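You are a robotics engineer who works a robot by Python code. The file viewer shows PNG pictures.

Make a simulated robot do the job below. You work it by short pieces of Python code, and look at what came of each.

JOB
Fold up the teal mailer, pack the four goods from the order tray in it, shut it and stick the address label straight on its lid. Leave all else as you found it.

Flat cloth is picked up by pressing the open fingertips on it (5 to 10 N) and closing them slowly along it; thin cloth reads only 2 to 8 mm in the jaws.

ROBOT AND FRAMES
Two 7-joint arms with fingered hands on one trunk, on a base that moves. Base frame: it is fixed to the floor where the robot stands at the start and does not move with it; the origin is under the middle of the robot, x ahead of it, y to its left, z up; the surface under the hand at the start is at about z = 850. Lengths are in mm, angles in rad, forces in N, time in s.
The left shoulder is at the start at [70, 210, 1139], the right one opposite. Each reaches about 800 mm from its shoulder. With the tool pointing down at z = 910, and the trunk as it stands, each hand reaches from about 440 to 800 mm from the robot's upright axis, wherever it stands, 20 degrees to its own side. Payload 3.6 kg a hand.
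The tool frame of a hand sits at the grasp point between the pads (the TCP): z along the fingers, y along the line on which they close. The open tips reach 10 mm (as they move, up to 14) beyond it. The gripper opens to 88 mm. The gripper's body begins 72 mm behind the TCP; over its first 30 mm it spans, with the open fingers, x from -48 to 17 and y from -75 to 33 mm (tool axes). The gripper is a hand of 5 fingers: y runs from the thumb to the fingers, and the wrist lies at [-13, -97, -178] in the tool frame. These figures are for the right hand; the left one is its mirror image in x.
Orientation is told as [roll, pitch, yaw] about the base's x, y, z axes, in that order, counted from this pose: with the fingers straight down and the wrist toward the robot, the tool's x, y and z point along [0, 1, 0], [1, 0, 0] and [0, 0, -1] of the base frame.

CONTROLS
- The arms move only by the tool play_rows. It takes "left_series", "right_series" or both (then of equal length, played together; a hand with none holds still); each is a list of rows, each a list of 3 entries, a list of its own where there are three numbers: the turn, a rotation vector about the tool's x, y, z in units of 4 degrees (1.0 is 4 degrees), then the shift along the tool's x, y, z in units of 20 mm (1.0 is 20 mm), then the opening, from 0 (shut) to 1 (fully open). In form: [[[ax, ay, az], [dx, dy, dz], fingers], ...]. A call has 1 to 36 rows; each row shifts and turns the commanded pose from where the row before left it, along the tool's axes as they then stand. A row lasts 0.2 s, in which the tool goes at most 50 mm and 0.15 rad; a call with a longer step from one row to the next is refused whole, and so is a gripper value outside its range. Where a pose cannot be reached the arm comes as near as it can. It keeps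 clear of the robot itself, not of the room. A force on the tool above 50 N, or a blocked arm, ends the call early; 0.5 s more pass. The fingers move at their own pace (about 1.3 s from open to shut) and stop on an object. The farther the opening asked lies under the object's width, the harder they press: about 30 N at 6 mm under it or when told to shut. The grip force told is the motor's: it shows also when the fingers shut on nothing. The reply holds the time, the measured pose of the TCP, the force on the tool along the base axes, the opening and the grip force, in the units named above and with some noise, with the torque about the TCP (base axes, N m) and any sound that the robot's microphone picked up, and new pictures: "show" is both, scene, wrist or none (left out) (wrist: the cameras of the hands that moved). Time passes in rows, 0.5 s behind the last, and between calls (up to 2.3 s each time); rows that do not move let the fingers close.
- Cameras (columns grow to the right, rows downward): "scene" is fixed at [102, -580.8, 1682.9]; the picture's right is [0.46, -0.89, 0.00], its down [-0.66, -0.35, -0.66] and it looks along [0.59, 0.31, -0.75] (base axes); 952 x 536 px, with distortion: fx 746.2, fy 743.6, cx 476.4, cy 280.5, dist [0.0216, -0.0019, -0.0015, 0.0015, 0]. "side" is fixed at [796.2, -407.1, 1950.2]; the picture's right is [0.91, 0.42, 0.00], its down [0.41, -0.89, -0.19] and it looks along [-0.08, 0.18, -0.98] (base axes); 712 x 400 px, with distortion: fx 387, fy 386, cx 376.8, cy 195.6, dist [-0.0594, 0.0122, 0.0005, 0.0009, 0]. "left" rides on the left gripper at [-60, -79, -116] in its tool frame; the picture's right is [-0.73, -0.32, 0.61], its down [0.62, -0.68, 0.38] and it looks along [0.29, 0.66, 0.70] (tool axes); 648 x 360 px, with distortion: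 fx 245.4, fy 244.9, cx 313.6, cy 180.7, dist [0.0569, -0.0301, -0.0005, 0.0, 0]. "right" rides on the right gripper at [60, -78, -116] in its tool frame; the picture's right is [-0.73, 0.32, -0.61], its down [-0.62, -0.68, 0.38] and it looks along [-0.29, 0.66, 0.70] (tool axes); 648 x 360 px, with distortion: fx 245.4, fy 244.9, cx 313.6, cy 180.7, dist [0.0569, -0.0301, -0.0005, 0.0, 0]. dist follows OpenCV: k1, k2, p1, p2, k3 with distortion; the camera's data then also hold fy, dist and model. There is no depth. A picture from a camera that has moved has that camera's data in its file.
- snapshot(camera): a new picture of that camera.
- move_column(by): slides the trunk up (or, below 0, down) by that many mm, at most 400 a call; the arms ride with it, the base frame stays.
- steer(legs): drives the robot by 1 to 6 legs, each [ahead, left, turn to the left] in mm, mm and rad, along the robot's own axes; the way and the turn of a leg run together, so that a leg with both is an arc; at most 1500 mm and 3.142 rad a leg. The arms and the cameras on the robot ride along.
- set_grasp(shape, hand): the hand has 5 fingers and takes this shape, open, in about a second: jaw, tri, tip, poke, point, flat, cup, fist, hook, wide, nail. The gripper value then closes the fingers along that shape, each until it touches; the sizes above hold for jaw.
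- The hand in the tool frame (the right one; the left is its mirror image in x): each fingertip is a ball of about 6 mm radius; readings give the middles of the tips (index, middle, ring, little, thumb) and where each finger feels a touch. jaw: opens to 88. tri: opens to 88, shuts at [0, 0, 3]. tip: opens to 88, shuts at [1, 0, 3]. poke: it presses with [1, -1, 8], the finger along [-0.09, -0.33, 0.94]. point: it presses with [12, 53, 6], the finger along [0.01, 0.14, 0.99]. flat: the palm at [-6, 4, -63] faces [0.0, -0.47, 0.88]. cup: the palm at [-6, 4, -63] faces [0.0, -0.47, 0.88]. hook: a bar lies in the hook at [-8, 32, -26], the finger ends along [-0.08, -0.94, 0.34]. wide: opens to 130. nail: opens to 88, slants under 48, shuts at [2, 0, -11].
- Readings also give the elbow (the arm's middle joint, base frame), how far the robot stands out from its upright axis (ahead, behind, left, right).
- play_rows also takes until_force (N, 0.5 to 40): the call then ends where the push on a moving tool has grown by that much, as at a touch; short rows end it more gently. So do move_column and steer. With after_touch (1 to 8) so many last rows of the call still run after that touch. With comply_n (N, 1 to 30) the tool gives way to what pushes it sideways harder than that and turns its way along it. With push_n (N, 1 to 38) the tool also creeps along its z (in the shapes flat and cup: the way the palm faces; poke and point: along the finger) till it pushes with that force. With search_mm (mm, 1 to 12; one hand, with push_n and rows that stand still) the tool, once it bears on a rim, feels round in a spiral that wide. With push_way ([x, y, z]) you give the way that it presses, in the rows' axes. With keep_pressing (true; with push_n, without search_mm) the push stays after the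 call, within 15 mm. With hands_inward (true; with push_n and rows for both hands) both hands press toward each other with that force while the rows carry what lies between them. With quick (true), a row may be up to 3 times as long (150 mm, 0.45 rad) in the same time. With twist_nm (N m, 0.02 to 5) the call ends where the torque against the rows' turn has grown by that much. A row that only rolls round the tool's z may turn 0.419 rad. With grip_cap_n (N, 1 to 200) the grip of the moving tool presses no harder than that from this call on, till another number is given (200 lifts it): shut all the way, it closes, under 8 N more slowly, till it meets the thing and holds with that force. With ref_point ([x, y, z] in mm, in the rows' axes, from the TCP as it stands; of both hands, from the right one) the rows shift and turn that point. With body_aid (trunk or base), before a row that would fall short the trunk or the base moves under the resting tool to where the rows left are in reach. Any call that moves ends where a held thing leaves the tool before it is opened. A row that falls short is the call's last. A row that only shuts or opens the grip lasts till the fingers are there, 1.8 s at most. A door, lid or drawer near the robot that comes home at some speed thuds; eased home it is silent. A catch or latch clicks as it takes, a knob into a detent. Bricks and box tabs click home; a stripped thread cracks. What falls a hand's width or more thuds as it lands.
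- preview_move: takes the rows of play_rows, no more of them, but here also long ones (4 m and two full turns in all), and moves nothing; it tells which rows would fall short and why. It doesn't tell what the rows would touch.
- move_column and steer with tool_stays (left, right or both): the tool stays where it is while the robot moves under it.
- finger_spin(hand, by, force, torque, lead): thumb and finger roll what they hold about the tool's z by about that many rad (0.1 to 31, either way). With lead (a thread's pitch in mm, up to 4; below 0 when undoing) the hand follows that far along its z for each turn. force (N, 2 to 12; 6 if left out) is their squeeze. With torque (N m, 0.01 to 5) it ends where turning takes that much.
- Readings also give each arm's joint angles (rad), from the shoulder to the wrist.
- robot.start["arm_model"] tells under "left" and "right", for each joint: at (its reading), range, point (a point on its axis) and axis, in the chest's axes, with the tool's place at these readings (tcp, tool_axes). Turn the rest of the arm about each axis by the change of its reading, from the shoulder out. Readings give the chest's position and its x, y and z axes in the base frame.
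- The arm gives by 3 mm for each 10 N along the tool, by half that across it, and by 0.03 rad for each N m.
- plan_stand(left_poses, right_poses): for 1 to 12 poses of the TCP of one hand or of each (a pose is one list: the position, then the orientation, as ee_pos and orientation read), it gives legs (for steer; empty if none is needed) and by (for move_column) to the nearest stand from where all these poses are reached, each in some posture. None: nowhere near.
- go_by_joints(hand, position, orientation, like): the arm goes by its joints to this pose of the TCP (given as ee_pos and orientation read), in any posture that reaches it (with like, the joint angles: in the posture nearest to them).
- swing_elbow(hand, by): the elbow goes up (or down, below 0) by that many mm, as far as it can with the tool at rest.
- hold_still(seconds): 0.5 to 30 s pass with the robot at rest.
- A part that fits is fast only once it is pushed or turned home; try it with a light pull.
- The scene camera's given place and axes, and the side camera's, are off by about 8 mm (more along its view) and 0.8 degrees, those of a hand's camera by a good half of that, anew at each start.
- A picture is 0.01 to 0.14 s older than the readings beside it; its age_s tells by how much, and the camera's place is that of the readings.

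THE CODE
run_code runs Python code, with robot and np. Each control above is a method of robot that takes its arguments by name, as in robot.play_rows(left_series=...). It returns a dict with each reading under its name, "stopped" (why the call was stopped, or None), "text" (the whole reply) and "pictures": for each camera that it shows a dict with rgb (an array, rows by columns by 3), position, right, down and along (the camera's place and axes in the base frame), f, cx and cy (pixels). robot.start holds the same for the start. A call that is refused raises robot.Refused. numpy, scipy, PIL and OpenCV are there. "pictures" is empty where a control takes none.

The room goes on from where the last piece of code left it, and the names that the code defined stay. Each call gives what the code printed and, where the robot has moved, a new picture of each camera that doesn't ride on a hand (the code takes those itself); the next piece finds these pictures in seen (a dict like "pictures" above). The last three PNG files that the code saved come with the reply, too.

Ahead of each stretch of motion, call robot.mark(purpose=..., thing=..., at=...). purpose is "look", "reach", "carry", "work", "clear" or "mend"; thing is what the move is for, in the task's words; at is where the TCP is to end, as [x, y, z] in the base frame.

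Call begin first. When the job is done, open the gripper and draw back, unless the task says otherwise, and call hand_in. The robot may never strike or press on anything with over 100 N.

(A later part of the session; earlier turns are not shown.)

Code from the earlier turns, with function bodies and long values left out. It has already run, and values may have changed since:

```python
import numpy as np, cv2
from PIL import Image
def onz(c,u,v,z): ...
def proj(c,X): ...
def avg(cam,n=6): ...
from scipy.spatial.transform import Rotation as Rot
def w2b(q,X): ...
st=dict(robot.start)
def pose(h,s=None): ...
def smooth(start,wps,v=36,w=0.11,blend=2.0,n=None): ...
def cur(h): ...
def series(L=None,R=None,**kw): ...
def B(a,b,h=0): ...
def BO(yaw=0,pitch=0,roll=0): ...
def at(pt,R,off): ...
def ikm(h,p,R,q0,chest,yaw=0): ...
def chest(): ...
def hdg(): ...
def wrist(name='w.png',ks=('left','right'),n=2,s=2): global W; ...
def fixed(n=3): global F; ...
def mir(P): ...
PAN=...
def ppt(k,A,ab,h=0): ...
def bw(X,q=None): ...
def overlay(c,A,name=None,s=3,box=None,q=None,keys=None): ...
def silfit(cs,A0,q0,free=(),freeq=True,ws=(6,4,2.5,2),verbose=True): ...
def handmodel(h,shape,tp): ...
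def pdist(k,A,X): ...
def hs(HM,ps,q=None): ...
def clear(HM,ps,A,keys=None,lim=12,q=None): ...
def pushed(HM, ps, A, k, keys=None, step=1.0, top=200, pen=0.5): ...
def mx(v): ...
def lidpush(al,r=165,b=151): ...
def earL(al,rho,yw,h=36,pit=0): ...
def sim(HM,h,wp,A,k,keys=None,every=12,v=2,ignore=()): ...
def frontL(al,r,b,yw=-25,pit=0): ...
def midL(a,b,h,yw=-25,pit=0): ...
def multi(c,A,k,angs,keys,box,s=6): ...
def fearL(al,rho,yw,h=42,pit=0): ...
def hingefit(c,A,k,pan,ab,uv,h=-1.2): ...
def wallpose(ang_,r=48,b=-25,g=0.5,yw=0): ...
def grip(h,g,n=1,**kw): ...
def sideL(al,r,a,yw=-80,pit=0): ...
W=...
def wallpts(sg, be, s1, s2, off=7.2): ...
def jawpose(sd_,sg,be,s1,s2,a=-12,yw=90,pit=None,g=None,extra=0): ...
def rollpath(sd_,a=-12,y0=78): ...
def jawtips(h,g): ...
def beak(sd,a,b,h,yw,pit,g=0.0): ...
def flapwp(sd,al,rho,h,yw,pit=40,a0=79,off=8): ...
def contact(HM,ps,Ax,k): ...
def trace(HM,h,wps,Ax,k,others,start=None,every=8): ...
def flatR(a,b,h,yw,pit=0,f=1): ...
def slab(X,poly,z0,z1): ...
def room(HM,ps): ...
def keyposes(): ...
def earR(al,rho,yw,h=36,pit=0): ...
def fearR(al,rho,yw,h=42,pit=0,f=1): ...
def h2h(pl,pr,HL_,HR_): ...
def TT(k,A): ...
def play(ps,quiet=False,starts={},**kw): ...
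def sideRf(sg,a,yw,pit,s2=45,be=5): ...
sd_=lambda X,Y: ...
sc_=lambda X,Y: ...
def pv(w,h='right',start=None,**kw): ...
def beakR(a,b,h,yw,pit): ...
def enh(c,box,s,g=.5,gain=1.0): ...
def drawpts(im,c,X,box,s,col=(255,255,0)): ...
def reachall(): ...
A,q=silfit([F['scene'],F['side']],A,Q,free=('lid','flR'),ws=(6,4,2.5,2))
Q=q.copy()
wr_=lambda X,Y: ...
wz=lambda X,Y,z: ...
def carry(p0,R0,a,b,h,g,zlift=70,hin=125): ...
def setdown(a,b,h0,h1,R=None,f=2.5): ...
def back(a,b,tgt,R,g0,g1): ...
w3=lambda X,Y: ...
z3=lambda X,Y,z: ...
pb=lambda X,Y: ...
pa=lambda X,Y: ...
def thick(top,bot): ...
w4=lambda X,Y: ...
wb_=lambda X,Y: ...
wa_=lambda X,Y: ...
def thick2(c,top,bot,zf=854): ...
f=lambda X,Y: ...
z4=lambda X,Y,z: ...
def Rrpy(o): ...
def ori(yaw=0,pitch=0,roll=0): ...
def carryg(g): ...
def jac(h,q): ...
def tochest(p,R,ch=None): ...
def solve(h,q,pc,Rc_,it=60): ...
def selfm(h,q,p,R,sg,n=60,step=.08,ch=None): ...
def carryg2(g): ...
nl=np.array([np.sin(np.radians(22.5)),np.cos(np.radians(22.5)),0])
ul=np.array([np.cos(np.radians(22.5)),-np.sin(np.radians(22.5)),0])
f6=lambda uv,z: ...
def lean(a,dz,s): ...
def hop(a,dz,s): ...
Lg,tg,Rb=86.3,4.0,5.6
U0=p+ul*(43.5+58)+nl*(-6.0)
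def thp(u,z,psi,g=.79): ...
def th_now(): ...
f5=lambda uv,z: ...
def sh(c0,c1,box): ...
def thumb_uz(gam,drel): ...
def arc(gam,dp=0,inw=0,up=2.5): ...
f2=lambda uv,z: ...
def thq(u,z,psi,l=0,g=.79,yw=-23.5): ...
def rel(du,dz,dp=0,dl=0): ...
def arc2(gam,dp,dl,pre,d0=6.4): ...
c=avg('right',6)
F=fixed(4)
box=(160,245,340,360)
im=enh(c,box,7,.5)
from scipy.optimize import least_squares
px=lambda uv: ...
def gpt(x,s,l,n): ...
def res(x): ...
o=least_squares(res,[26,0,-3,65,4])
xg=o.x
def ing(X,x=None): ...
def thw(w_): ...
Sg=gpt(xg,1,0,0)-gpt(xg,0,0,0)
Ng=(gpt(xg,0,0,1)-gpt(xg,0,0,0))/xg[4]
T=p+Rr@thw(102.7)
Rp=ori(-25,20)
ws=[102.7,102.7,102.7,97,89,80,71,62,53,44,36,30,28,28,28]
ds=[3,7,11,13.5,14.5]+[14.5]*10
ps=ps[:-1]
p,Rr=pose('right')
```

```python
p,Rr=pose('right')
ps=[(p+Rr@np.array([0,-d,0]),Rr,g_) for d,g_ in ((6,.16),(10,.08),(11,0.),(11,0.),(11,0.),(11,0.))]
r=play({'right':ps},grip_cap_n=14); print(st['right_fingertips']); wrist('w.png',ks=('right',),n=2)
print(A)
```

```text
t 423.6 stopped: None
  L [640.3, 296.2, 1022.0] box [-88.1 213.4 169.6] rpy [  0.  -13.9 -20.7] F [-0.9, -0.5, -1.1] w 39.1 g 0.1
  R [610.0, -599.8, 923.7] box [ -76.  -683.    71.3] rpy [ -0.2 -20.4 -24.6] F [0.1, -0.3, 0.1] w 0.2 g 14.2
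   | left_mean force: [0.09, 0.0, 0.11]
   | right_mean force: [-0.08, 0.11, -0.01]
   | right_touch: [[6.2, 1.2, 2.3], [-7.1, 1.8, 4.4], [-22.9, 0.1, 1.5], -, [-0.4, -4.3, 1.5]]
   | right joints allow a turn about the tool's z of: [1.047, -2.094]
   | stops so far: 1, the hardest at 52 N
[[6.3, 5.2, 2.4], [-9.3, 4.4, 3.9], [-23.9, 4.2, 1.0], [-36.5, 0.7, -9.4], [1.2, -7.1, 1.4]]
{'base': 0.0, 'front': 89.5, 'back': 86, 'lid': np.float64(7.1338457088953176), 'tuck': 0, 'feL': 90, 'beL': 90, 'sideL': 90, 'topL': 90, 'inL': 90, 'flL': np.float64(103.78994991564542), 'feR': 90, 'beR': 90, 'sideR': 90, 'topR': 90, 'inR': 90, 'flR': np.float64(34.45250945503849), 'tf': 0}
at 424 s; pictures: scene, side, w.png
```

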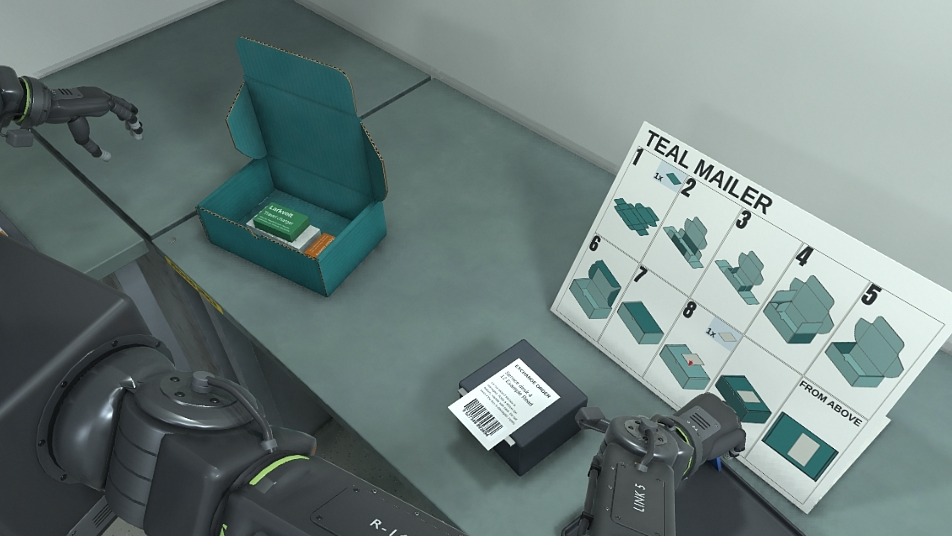

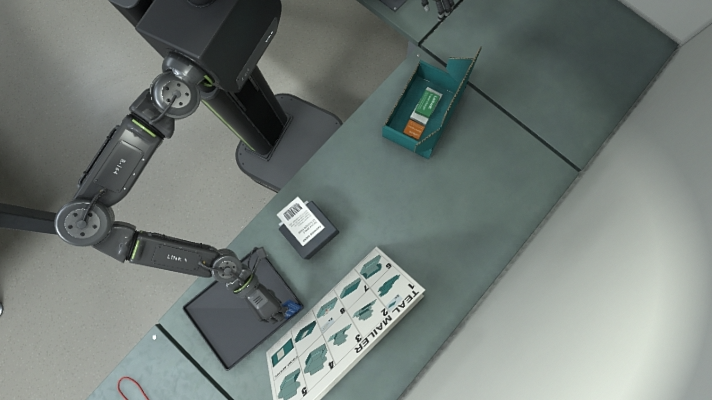

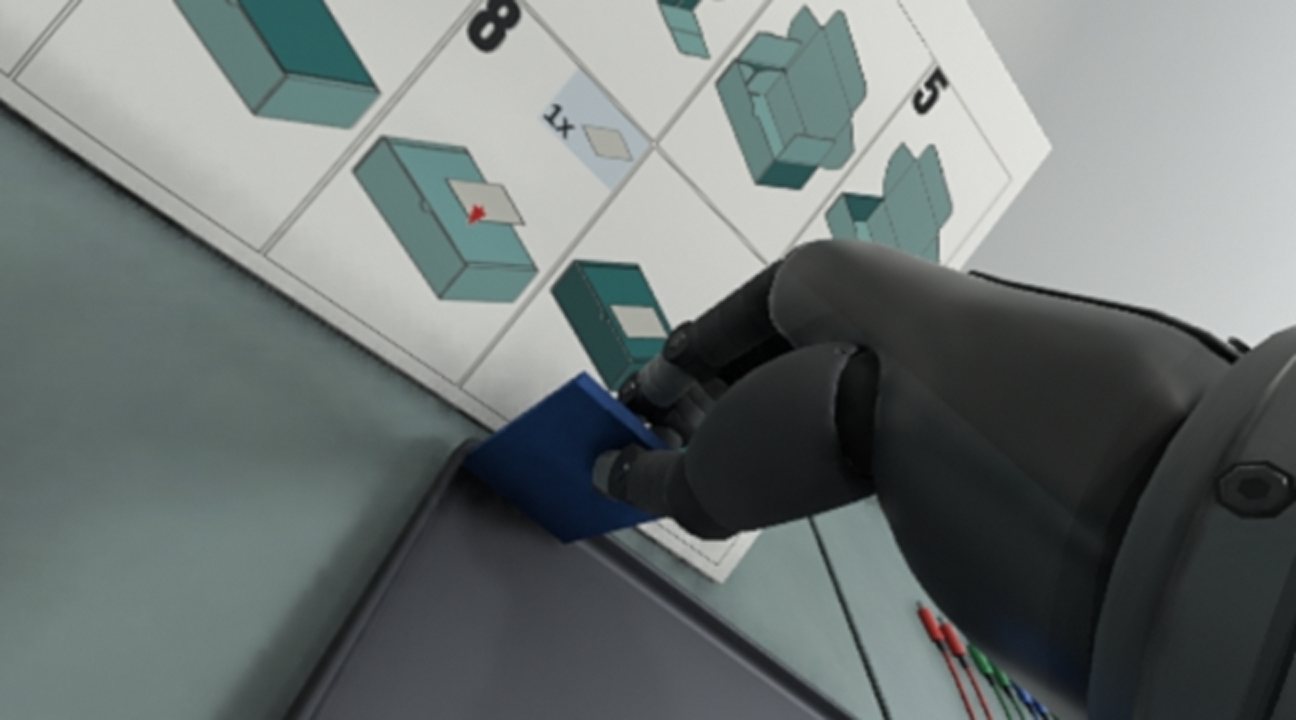

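```python
HM0=handmodel('right','jaw',jawtips('right',0.03)); HM3=handmodel('right','jaw',jawtips('right',0.3))
for psi in (25,30,35,40):
    R_=BO(0,psi); P_=at(B(48,-58,2),R_,[0,0,73]); print(psi,w2b(Q,P_).round(),clear(HM0,(P_,R_,0),A,lim=16),clear(HM3,(P_,R_,0),A,lim=16))
for a,h,psi in ((0,56,25),(-12,45,18),(-22,32,10),(-30,28,5),(-36,28,0),(-36,28,-8)):
    R_=BO(0,psi); P_=at(B(a,-58,h),R_,[0,-20,2]); print('thumb',a,h,psi,w2b(Q,P_).round(),clear(HM3,(P_,R_,0),A,lim=14))
p,Rr=pose('right')
wg=[(p-Rr[:,2]*14+[0,0,6],Rr,0.,8),(p-Rr[:,2]*40+[0,6,45],Rr,0.,24),(np.array([615,-480,1012.]),ori(-15,22),0.),(np.array([650,-260,1018.]),ori(-5,24),0.),(B(-35,-85,160),BO(0,25),0.),(B(-14,-58,140),BO(0,26),0.,24),(B(0,-58,100),BO(0,28),0.,20)]
r=pv(wg+[(at(B(48,-58,2),BO(0,30),[0,0,73]),BO(0,30),0.)])
def gmodel():
    S=[[x,-1,z,3] for x in np.linspace(-26,26,7) for z in np.linspace(-12,70,9)]; return np.array(S),np.array(['guide']*len(S))
worst={}
for x in smooth(cur('right'),wg,v=6,w=.02,blend=6):
    for HM in (HM0,gmodel()):
        for k,(n,d) in clear(HM,x,A,lim=20).items():
            if d<worst.get(k,(0,99))[1]: worst[k]=(n,d,w2b(Q,x[0]).round().tolist())
print(worst); print([room(gmodel(),x) for x in smooth(cur('right'),wg)[4:14:2]])
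```

```text
25 [ 17. -58.  68.] {'topR': ('little', 10.6), 'inR': ('little', 10.6)} {'topR': ('little', 13.5), 'inR': ('little', 13.5)}
30 [ 12. -58.  65.] {'topR': ('little', 9.9), 'inR': ('little', 9.9)} {'topR': ('little', 12.4), 'inR': ('little', 12.4)}
35 [  6. -58.  62.] {'front': ('thenar', 15.7), 'topR': ('little', 9.5), 'inR': ('little', 9.5)} {'front': ('thenar', 13.7), 'topR': ('little', 11.2), 'inR': ('little', 11.2)}
40 [  1. -58.  58.] {'front': ('thenar', 4.3), 'topR': ('little', 9.3), 'inR': ('little', 9.3)} {'front': ('thenar', 3.1), 'topR': ('little', 10.2), 'inR': ('little', 10.2)}
thumb 0 56 25 [ 17. -58.  66.] {'topR': ('little', 12.4), 'inR': ('little', 12.4)}
thumb -12 45 18 [  6. -58.  53.] {'beR': ('little', 13.4), 'topR': ('little', 9.3), 'inR': ('little', 9.3)}
thumb -22 32 10 [ -3. -58.  37.] {'beR': ('little', 12.3), 'topR': ('little', 8.0), 'inR': ('little', 8.0)}
thumb -30 28 5 [-10. -58.  32.] {'front': ('thenar', 13.4), 'beR': ('little', 11.9), 'topR': ('little', 7.5), 'inR': ('little', 7.5)}
thumb -36 28 0 [-16. -58.  30.] {'front': ('thenar', 11.2), 'beR': ('little', 11.7), 'topR': ('little', 7.2), 'inR': ('little', 7.2)}
thumb -36 28 -8 [-16. -58.  27.] {'beR': ('little', 11.1), 'sideR': ('little', 13.7), 'topR': ('little', 6.7), 'inR': ('little', 6.7)}
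29 every row is in reach
{'sideR': ('guide', 11.2, [-27.0, -81.0, 150.0]), 'topR': ('guide', 6.4, [-22.0, -75.0, 142.0]), 'inR': ('guide', 6.4, [-22.0, -75.0, 142.0]), 'beR': ('guide', 16.0, [-22.0, -75.0, 142.0])}
[{'disp': ('guide', 119), 'label': ('guide', 146), 'table': ('guide', 57)}, {'disp': ('guide', 97), 'label': ('guide', 125), 'table': ('guide', 88)}, {'disp': ('guide', 50), 'label': ('guide', 75), 'table': ('guide', 93)}, {'disp': ('guide', 36), 'label': ('guide', 55), 'table': ('guide', 95)}, {'disp': ('guide', 29), 'label': ('guide', 48), 'table': ('guide', 98)}]
at 424 s; pictures: scene, side
```

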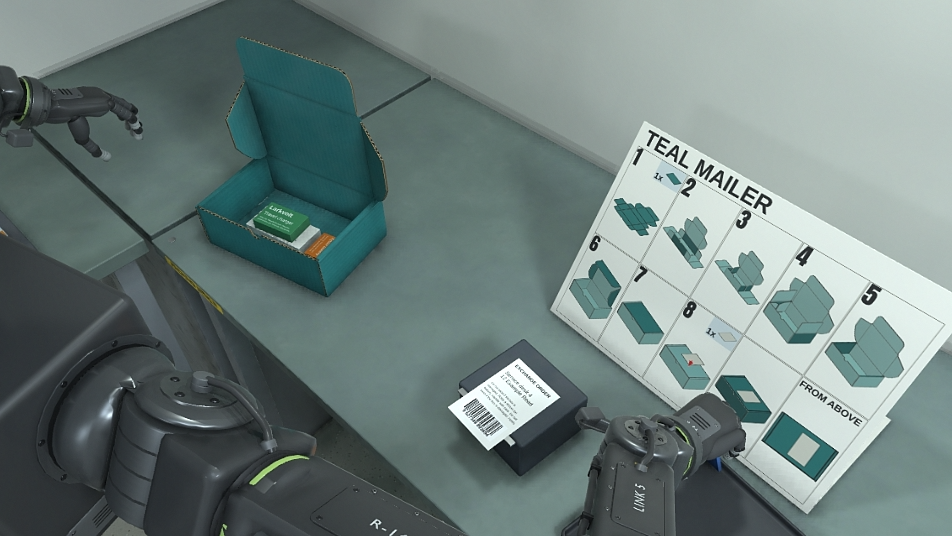

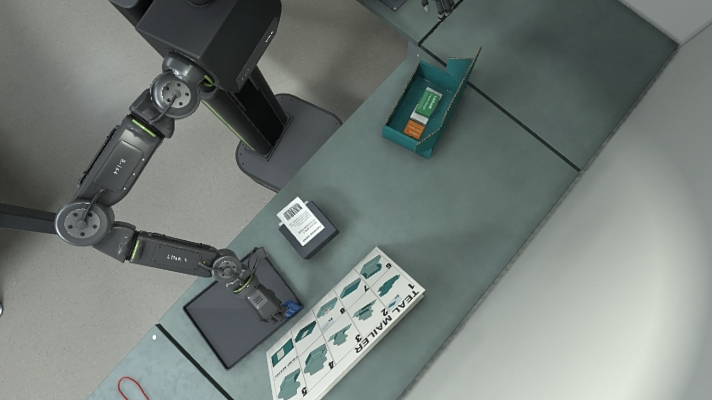

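```python
robot.mark(purpose='carry',thing='user guide',at=B(10,-57,66).round().tolist())
wg=wg[:3]+[(np.array([650,-260,1022.]),ori(-5,24),0.),(B(-35,-80,170),BO(0,25),0.),(B(-16,-56,152),BO(0,26),0.,22),(B(-2,-57,100),BO(0,30),0.,20)]
r=play(series(R=wg)); print(st['right_fingertips']); wrist('w.png',ks=('right',),n=3)
```

```text
t 430.7 stopped: None
  L [640.4, 297.7, 1021.6] box [-88.  214.9 169.2] rpy [  0.  -13.9 -20.7] F [-1.0, 0.0, -0.1] w 39.1 g 0.0
  R [711.6, 20.2, 953.0] box [ -3.8 -58.9 100.6] rpy [  0.3 -30.   -3.2] F [-0.4, 0.4, 0.2] w 0.2 g 13.7
   | right_touch: [[4.2, 3.0, 3.2], [-7.7, 0.7, 3.4], [-21.4, -2.8, 0.7], -, [-0.8, -2.8, 2.2]]
   | right joints allow a turn about the tool's z of: [0.349, -3.665]
   | stops so far: 1, the hardest at 52 N
[[4.3, 6.2, 2.8], [-8.7, 4.0, 3.4], [-22.9, 2.5, 0.0], [-36.5, 0.7, -9.4], [0.1, -6.3, 2.6]]
at 431 s; pictures: scene, side, w.png
```

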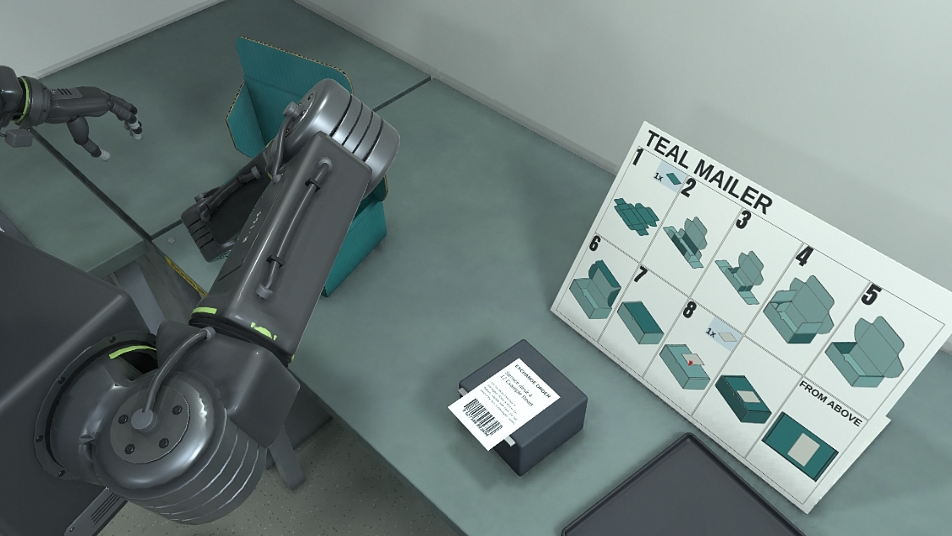

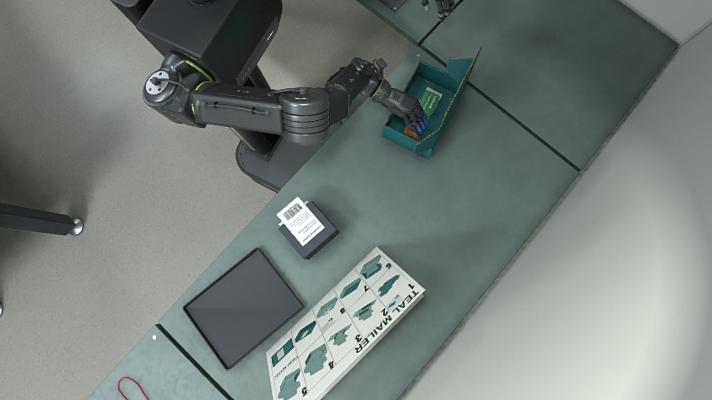

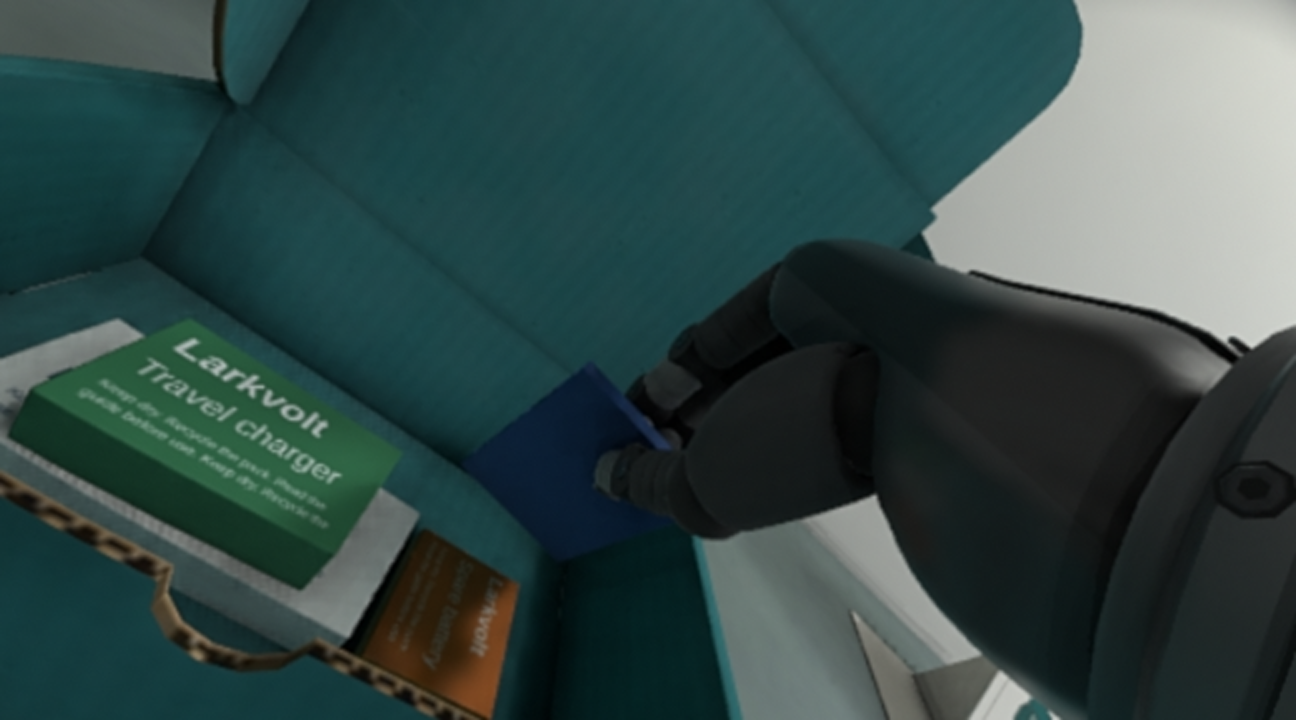

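```python
c=W['right']; p,Rr=pose('right'); px2=lambda uv:(np.array(uv)+.5)/2-.5
def gp2(x,l,s): return p+Rr@(np.array([x[3],-2.8,2.5])+Rot.from_rotvec(x[:3]).as_matrix()@np.array([l,0,s+x[4]]))
o=least_squares(lambda x:np.ravel([proj(c,gp2(x,*m))[0]-px2(uv) for m,uv in (((27.8,86.3),(466,462)),((-27.8,86.3),(557,558)),((27.8,0),(584,368)))]),[0,0,0,0,-15]); print(np.degrees(o.x[:3]).round(1),o.x[3:].round(1),o.fun.round(1))
for m in ((27.8,86.3),(-27.8,86.3),(27.8,0),(-27.8,0)): print(w2b(Q,gp2(o.x,*m)).round(1))
LE=Rr.T@(gp2(o.x,0,86.3)-p); print(LE)
for nm,uv,h in (('batt FL',(425,529),9),('batt FR',(520,584),9),('phone FR',(419,512),13),('back-left foot',(143,258),0),('back-right foot',(562,562),0)): print(nm,w2b(Q,onz(c,*px2(uv),852.4+h)).round(1))
```

```text
[ 1.1 -1.4 13.2] [  2.1 -18.8] [-1.1 -1.5  1.2  1.3 -0.2  0.5]
[ 33.5 -31.1  40.5]
[ 21.5 -85.1  35.2]
[ -8.  -29.5 116.2]
[-20.  -83.5 110.8]
[ 0.622 -4.293 69.984]
batt FL [ 26.7 -37.9   9. ]
batt FR [ 27.9 -84.6   9. ]
phone FR [ 28.3 -31.8  13. ]
back-left foot [ 81.2 111.6   0. ]
back-right foot [  63.3 -110.9    0. ]
at 431 s; pictures: none, as the robot has not moved
```

```python
Rz_=lambda d:Rot.from_rotvec([0,0,np.radians(d)]).as_matrix()
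R1=BO(0,32)@Rz_(-11); P1=at(B(42,-60,1.0),R1,LE); print(w2b(Q,P1).round(), clear(HM0,(P1,R1,0),A,lim=16))
def thpose(a,h,psi,g,yw=0): R_=BO(yw,psi); return (at(B(a,-57,h),R_,[0,-6-65*g,2]),R_,g)
wl=[thpose(-3,52,27,.2,6)+(9,),thpose(-14,40,17,.22,3)+(14,),thpose(-26,29,6,.22)+(14,),thpose(-36,24,-3,.22)+(12,),thpose(-49,26,-9,.22)+(12,)]
for x in wl: print(w2b(Q,x[0]).round(),clear(HM3,x,A,lim=14))
r=pv([(P1,R1,0.)]+wl)
r=play(series(R=[(P1,R1,0.,9)],blend=1.5),until_force=4); wrist('w.png',ks=('right',),n=2)
```

```text
[  9. -60.  63.] {'topR': ('little', 10.7), 'inR': ('little', 10.7)}
[ 13. -55.  62.] {}
[  5. -56.  48.] {'topR': ('little', 11.9), 'inR': ('little', 11.9)}
[ -6. -57.  33.] {'beR': ('little', 12.9), 'topR': ('little', 8.7), 'inR': ('little', 8.7)}
[-16. -57.  25.] {'front': ('thenar', 13.8), 'beR': ('little', 12.2), 'topR': ('little', 7.8), 'inR': ('little', 7.8)}
[-29. -57.  25.] {'base': ('middle', 12.8), 'front': ('thenar', 5.6), 'beR': ('little', 12.3), 'topR': ('little', 7.6), 'inR': ('little', 7.6)}
12 every row is in reach
t 433.1 stopped: None
  L [640.3, 297.8, 1021.7] box [-88.1 215.  169.3] rpy [  0.  -13.9 -20.7] F [0.7, 0.0, 0.2] w 39.1 g 0.0
  R [726.1, 18.7, 917.4] box [ 10.7 -59.7  65. ] rpy [ -7.  -31.3  10.5] F [0.3, 0.1, 1.4] w 0.2 g 14.0
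   | right_touch: [[3.9, 2.7, 2.7], [-9.0, -0.6, 3.4], [-21.6, -3.4, 0.1], -, [-0.1, -1.7, 1.9]]
   | right joints allow a turn about the tool's z of: [0.524, -3.491]
   | stops so far: 1, the hardest at 52 N
at 433 s; pictures: scene, side, w.png
```

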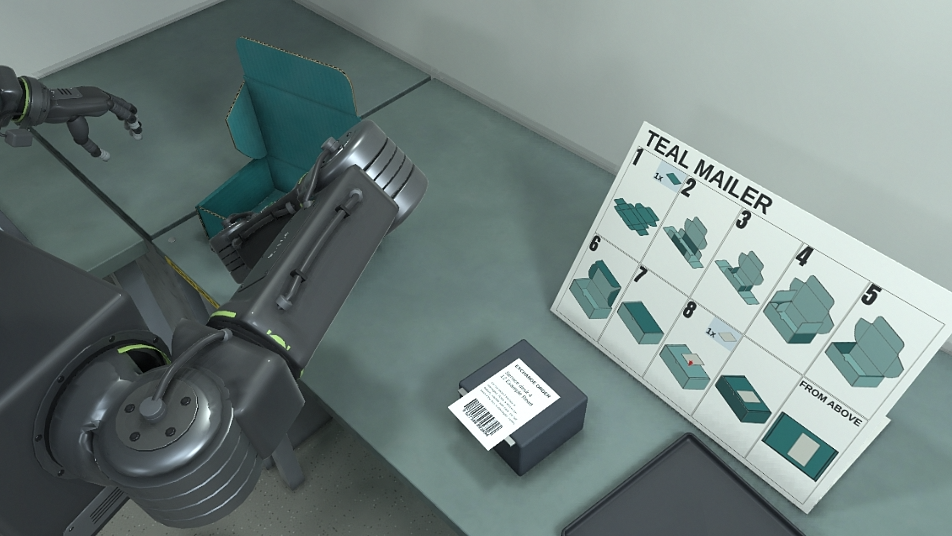

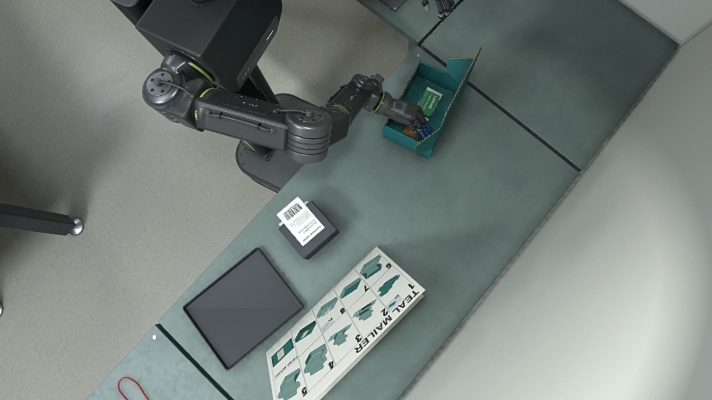

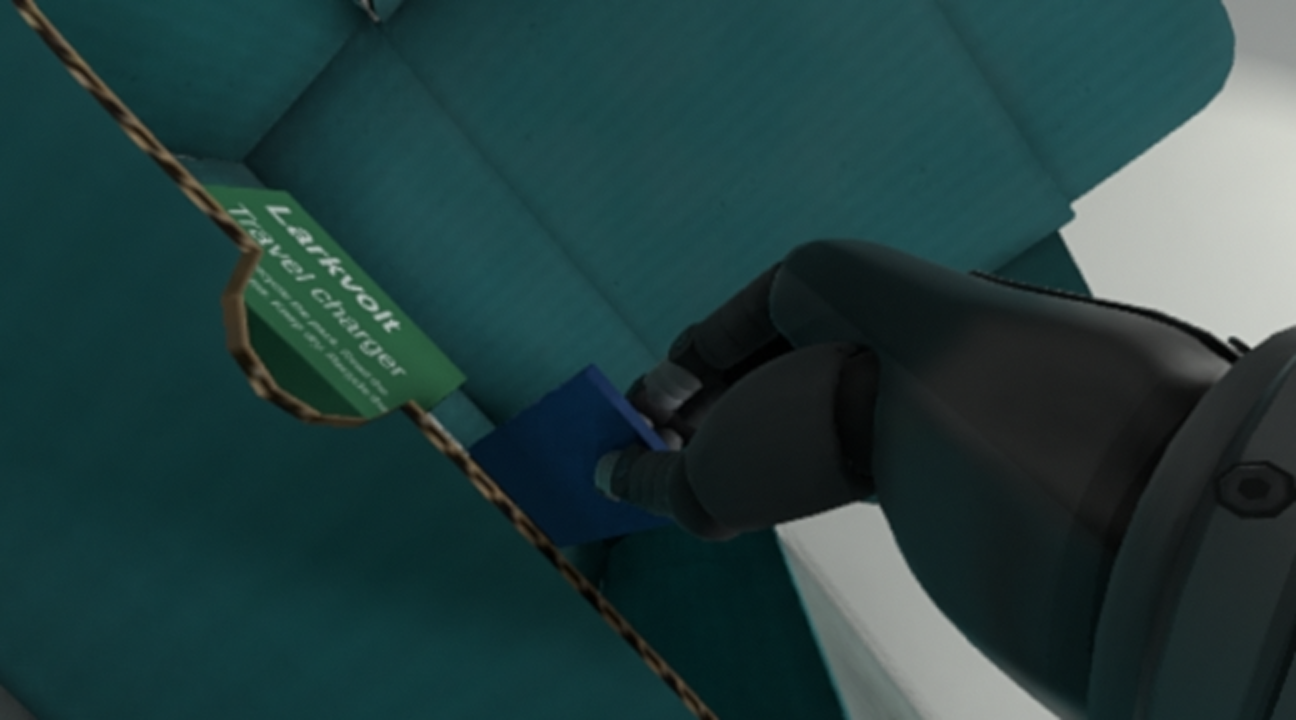

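```python
robot.mark(purpose='clear',thing='user guide',at=B(-24,-57,40).round().tolist())
wl=[thpose(-3,53,28,.18,8)+(9,),thpose(-15,42,18,.22,3)+(14,),thpose(-28,34,9,.22)+(14,),thpose(-40,36,3,.22)+(12,),thpose(-44,50,3,.2)+(12,)]
for x in wl: print(w2b(Q,x[0]).round(),clear(HM3,x,A,lim=14))
r=play(series(R=wl,blend=1.5)); wrist('w.png',ks=('right',),n=3)
```

```text
[ 12. -55.  63.] {}
[  4. -56.  50.] {'topR': ('little', 12.0), 'inR': ('little', 12.0)}
[ -8. -57.  39.] {'front': ('thenar', 12.9), 'beR': ('little', 13.5), 'topR': ('little', 9.1), 'inR': ('little', 9.1)}
[-20. -57.  39.] {'front': ('thenar', 5.8), 'beR': ('little', 13.7), 'topR': ('little', 8.9), 'inR': ('little', 8.9)}
[-25. -57.  53.] {'front': ('thumb', 8.3), 'topR': ('little', 9.8), 'inR': ('little', 9.8)}
t 435.3 stopped: None
  L [640.3, 297.9, 1021.6] box [-88.2 215.1 169.2] rpy [  0.  -13.9 -20.7] F [-0.2, -0.2, 0.7] w 39.1 g 0.0
  R [690.7, 24.1, 903.3] box [-24.9 -56.   50.9] rpy [ 0.1 -3.4 -3. ] F [0.2, 0.6, -0.3] w 26.1 g 0.0
   | right joints allow a turn about the tool's z of: [0.873, -1.047]
   | stops so far: 1, the hardest at 52 N
at 435 s; pictures: scene, side, w.png
```

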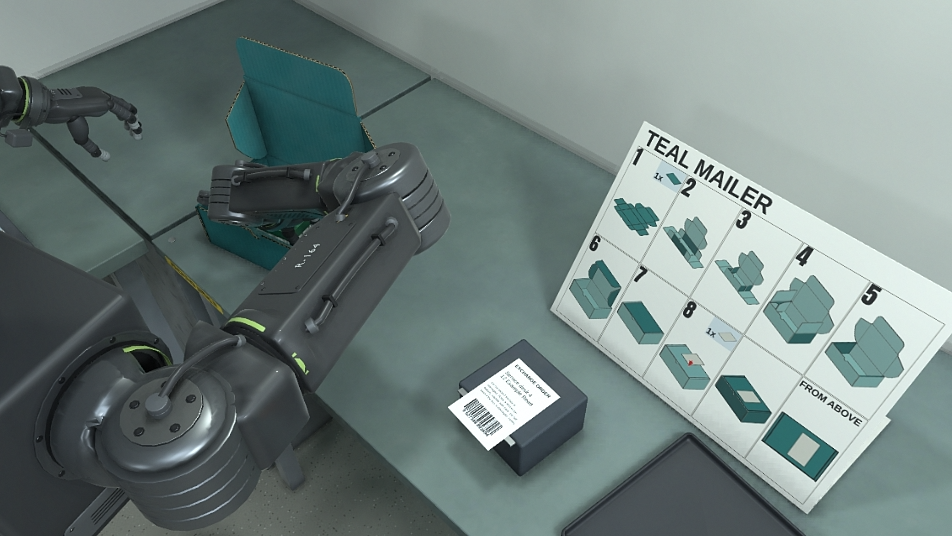

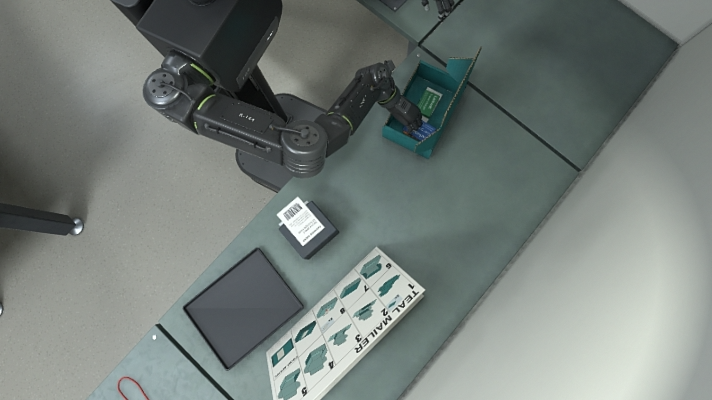

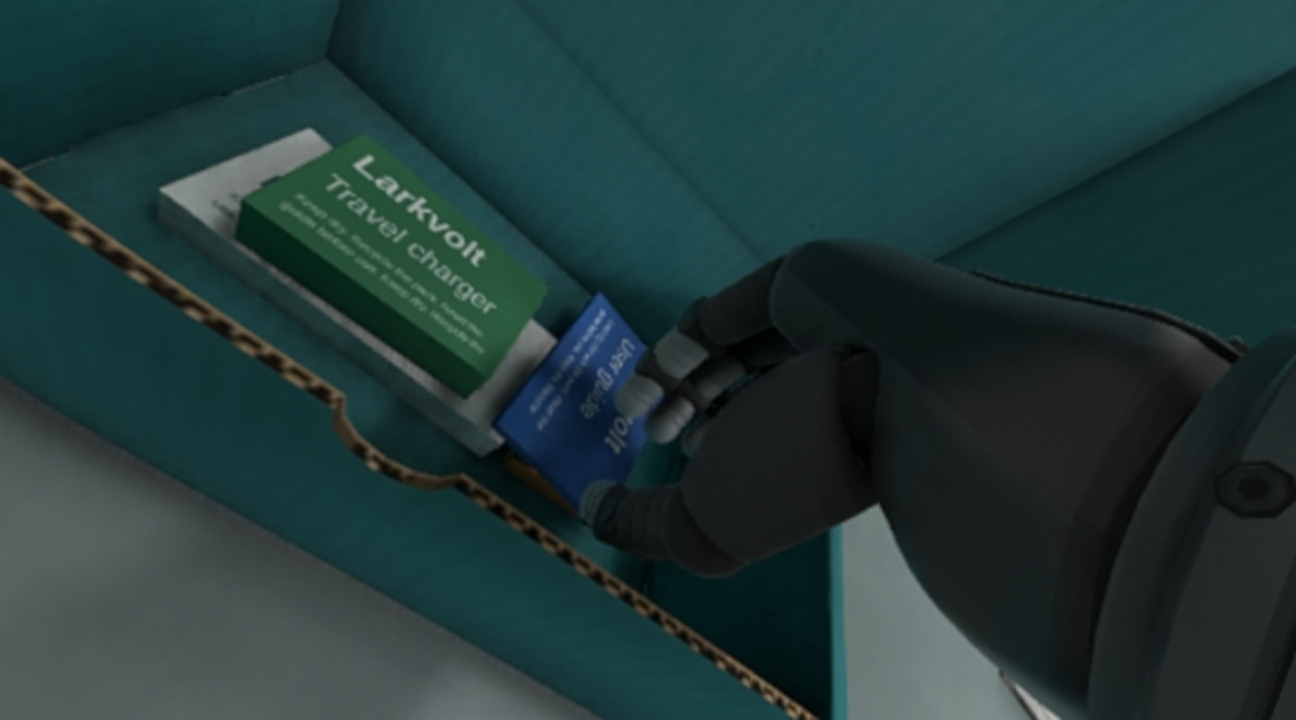

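```python
F=fixed(4); wrist('w.png',ks=('left',),n=4)
A2,Q2=silfit([F['scene'],F['side']],A,Q,free=('lid','flR','flL'))
im=overlay(F['scene'],A2,'a.png',s=4,box=(180,20,420,310),q=Q2)
im=overlay(W['left'],A2,'b.png',s=2,box=(0,0,648,360),q=Q2)
```

```text
[168, 474] pts, mad 0.41 [718.2  78.8] -2.69 {'lid': 7.1, 'flR': 34.7, 'flL': 100.7}
at 435 s; pictures: w.png, a.png, b.png
```

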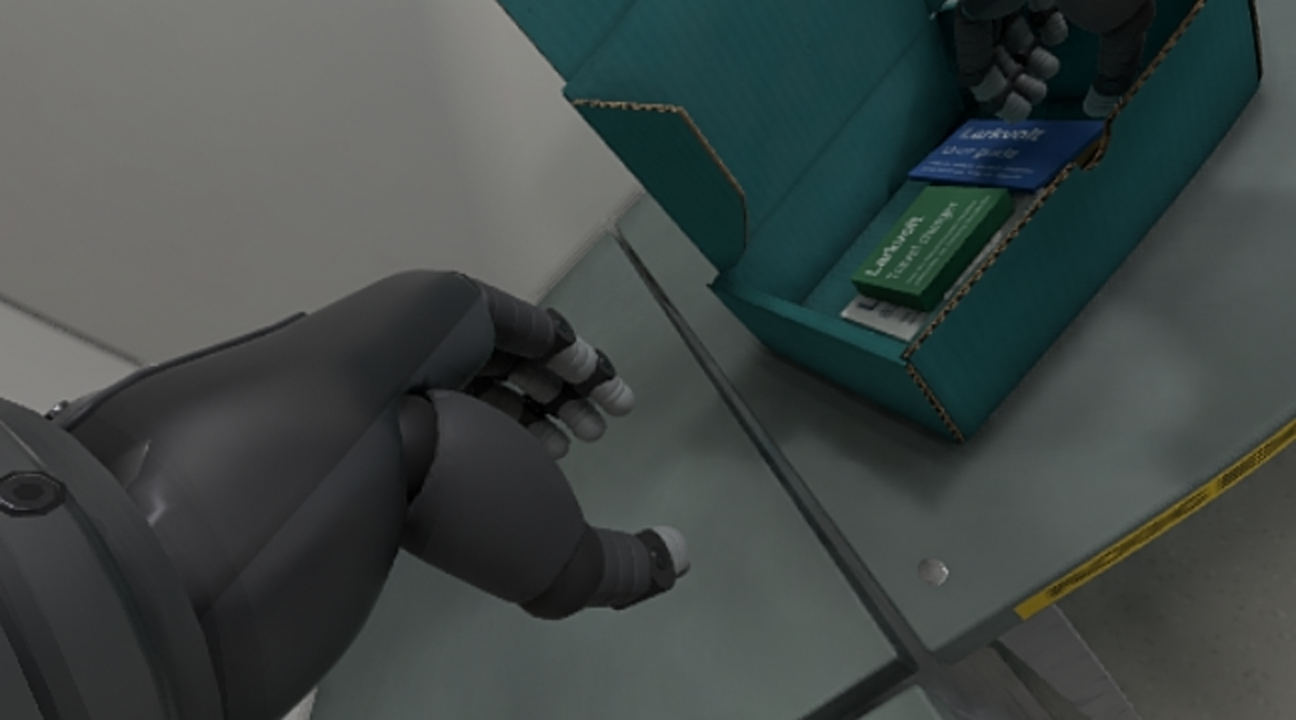

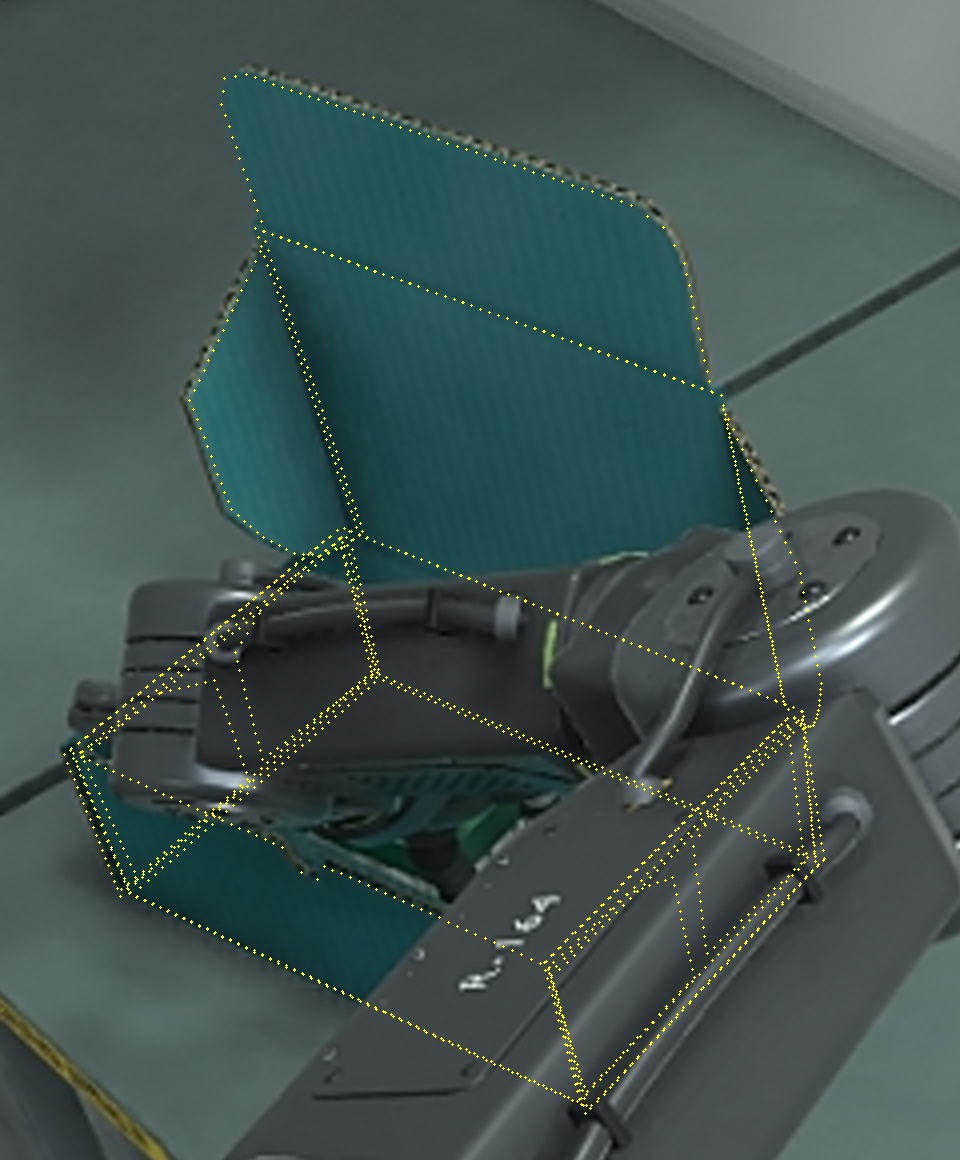

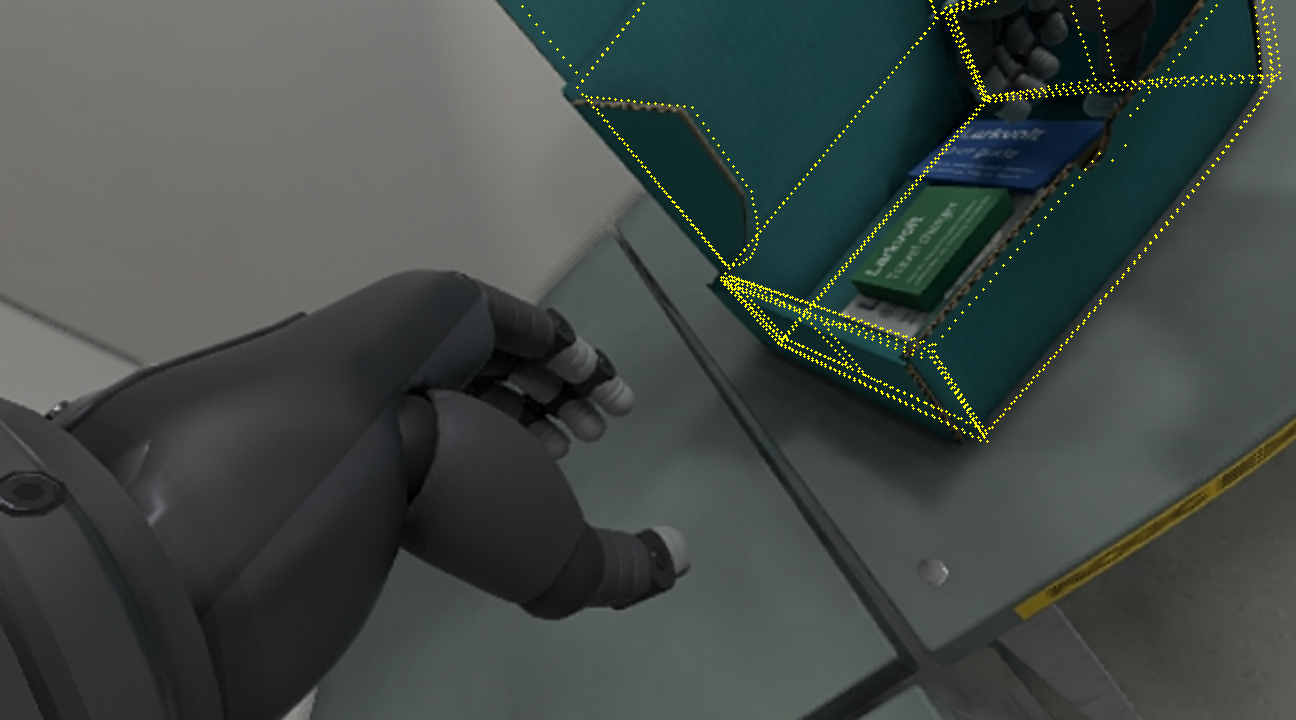

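```python
A.update(lid=7.1,flR=34.7,flL=101)
HRk=handmodel('right','jaw',jawtips('right',0.1)); HLp=handmodel('left','jaw',jawtips('left',0.02))
def onpanel(k,Ax,ab,off):   # point off mm outside the outer face
    return bw(ppt(k,Ax,ab,-2.4-off))[0]
def touchpose(HM,R_,k,Ax,ab,tipoff,gap=0.0,g=.07):
    Xo=onpanel(k,Ax,ab,6); n=onpanel(k,Ax,ab,7)-Xo; P_=Xo-R_@np.array(tipoff,float)
    for _ in range(12):
        X,r_=hs(HM,(P_,R_)); d,Y=pdist(k,Ax,X); d=np.where((Y[:,2]>-1.2)&(d<r_+3),-d-2.4,d)-r_; i=d.argmin(); P_=P_+n*(gap-d[i])*.8
    return (P_,R_,g),str(HM[1][i]),Y[i,:2].round(0),i
def edgeclear(HM,ps,k,Ax,skip=()):
    P_=np.array(PAN[k][3],float); E_=np.vstack([np.linspace(P_[i],P_[i+1],12) for i in range(len(P_)-1)]); E_=ppt(k,Ax,E_,-1.2)
    X,r_=hs(HM,ps); return round(float((np.linalg.norm(X[:,None]-E_[None],axis=-1)-r_[:,None]).min()),1)
qR=np.array(st['right_joint angles'])
for f_,lid,ors in ((35,7,[(y,p_,s) for y in (80,100,120) for p_ in (45,70) for s in (0,)]),(65,7,[(y,p_,0) for y in (70,85,100) for p_ in (45,70)]),(91,7,[(y,p_,0) for y in (60,75,90) for p_ in (45,70)]),(91,40,[(y,p_,0) for y in (60,75,90) for p_ in (45,70)])):
    Ax={**A,'flR':f_,'lid':lid}
    for y,p_,s in ors:
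        R_=BO(y,p_)@Rz_(s); ps_,nm,ab,i=touchpose(HRk,R_,'flR',Ax,(245,-142),[-4,10,3])
        q_,e1,e2,m,pts=ikm('right',ps_[0],R_,qR,chest(),hdg())
        print(f_,lid,(y,p_,s),w2b(Q,ps_[0]).round(),nm,ab,HRk[0][i,:3].round(),'edge',edgeclear(HRk,ps_,'flR',Ax),clear(HRk,ps_,Ax,keys=['lid','sideR','topR','back','front'],lim=15),'ik %.0f %.2f'%(e1,m),q_.round(1),room(HRk,ps_)['disp'])
```

```text
35 7 (80, 45, 0) [  63. -153.  162.] index [ 246. -146.] [ 5. 10.  2.] edge 5.1 {} ik 0 0.68 [ 1.3  0.6 -1.5  1.2 -0.2  0.7  1.5] ('wrist', 135)
35 7 (80, 70, 0) [  64. -150.  159.] index [ 246. -146.] [ 5. 10.  2.] edge 10.1 {} ik 0 0.29 [ 0.7  0.3 -0.5  1.  -0.7  1.1  1.4] ('wrist', 76)
35 7 (100, 45, 0) [  65. -153.  162.] index [ 246. -148.] [ 5. 10.  2.] edge 6.6 {} ik 0 0.02 [ 1.4  0.3 -1.7  0.6 -0.   1.4  1.3] ('cam', 167)
35 7 (100, 70, 0) [  64. -150.  159.] index [ 246. -149.] [ 5. 10.  2.] edge 14.2 {} ik 12 0.00 [ 1.2  0.3 -1.5  0.6  0.2  1.4  1.2] ('wrist', 133)
35 7 (120, 45, 0) [  66. -152.  162.] index [ 246. -150.] [ 5. 10.  2.] edge 7.7 {} ik 46 0.00 [ 1.4  0.3 -1.6  0.8  2.9 -1.4 -1.8] ('cam', 196)
35 7 (120, 70, 0) [  65. -149.  159.] index [ 246. -150.] [ 5. 10.  2.] edge 16.7 {} ik 66 0.00 [ 1.1  0.3 -1.1  0.9  2.9 -1.4 -1.7] ('cam', 168)
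65 7 (70, 45, 0) [  43. -141.  161.] index [ 246. -148.] [ 5. 10.  2.] edge 6.1 {} ik 0 0.99 [ 1.1  0.7 -1.4  1.5 -0.5  0.4  1.7] ('wrist', 125)
65 7 (70, 70, 0) [  44. -138.  158.] index [ 246. -149.] [ 5. 10.  2.] edge 13.7 {} ik 0 0.73 [ 0.7  0.5 -0.9  1.3 -0.2  0.7  1.1] ('wrist', 62)
65 7 (85, 45, 0) [  44. -141.  161.] index [ 246. -150.] [ 5. 10.  2.] edge 7.1 {} ik 0 0.63 [ 1.3  0.6 -1.5  1.2 -0.2  0.8  1.4] ('wrist', 139)
65 7 (85, 70, 0) [  45. -138.  158.] index [ 246. -150.] [ 5. 10.  2.] edge 15.7 {} ik 0 0.25 [ 0.7  0.3 -0.6  1.  -0.6  1.2  1.4] ('wrist', 82)
65 7 (100, 45, 0) [  46. -140.  161.] middle [ 265. -135.] [-9. 27. -9.] edge 6.1 {} ik 0 0.17 [ 1.4  0.4 -1.7  0.8 -0.1  1.2  1.3] ('cam', 168)
65 7 (100, 70, 0) [  45. -137.  158.] index [ 246. -151.] [ 5. 10.  2.] edge 16.8 {} ik 11 0.00 [ 1.   0.3 -1.   0.7  2.9 -1.4 -1.8] ('wrist', 124)
91 7 (60, 45, 0) [  33. -123.  161.] index [ 251. -150.] [ 5. 14. -1.] edge 6.6 {} ik 0 0.80 [ 1.2  0.7 -1.5  1.7 -0.7  0.   1.9] ('wrist', 133)
91 7 (60, 70, 0) [  34. -121.  157.] index [ 246. -150.] [ 5. 10.  2.] edge 15.4 {} ik 0 0.74 [ 0.4  0.3 -0.6  1.5 -0.7  0.5  1.4] ('wrist', 74)
91 7 (75, 45, 0) [  35. -124.  161.] middle [ 265. -135.] [-9. 27. -9.] edge 5.9 {'lid': ('ring', 15.0)} ik 0 0.95 [ 1.2  0.6 -1.4  1.5 -0.4  0.5  1.6] ('wrist', 134)
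91 7 (75, 70, 0) [  35. -120.  157.] index [ 246. -151.] [ 5. 10.  2.] edge 16.1 {} ik 0 0.66 [ 0.8  0.5 -1.1  1.3 -0.   0.8  1. ] ('wrist', 76)
91 7 (90, 45, 0) [  37. -127.  161.] middle [ 265. -136.] [-9. 27. -9.] edge 6.0 {'lid': ('ring', 12.1)} ik 0 0.54 [ 1.3  0.5 -1.6  1.2 -0.2  0.9  1.4] ('wrist', 150)
91 7 (90, 70, 0) [  37. -120.  157.] middle [ 245. -137.] [-9. 10.  3.] edge 14.8 {'lid': ('ring', 11.9)} ik 0 0.19 [ 0.8  0.3 -0.7  0.9 -0.6  1.2  1.4] ('wrist', 100)
91 40 (60, 45, 0) [ -10. -123.  124.] index [ 254. -145.] [ 5. 14. -1.] edge 8.6 {'lid': ('middle', 9.8)} ik 0 0.68 [ 1.1  0.8 -1.5  1.8 -1.  -0.1  2.1] ('wrist', 96)
91 40 (60, 70, 0) [  -8. -121.  121.] index [ 250. -148.] [ 5. 10.  2.] edge 15.1 {} ik 0 0.00 [ 1.3  0.6 -2.   1.6 -1.7 -0.9  3. ] ('wrist', 48)
91 40 (75, 45, 0) [  -8. -124.  124.] middle [ 258. -125.] [-9. 27. -9.] edge 10.4 {'lid': ('middle', 7.9)} ik 0 0.89 [ 1.   0.7 -1.3  1.6 -0.6  0.4  1.7] ('wrist', 97)
91 40 (75, 70, 0) [  -7. -120.  121.] index [ 251. -149.] [ 5. 10.  2.] edge 15.7 {} ik 0 0.67 [ 0.6  0.5 -0.9  1.4 -0.3  0.7  1.1] ('wrist', 51)
91 40 (90, 45, 0) [  -6. -127.  124.] middle [ 259. -126.] [-9. 27. -9.] edge 14.3 {'lid': ('ring', 6.5)} ik 0 0.63 [ 1.1  0.6 -1.4  1.4 -0.3  0.8  1.4] ('wrist', 107)
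91 40 (90, 70, 0) [  -6. -120.  121.] middle [ 242. -138.] [-9. 10.  3.] edge 16.6 {'lid': ('ring', 11.0)} ik 0 0.22 [ 0.6  0.3 -0.6  1.1 -0.7  1.2  1.4] ('wrist', 67)
at 435 s; pictures: none, as the robot has not moved
```

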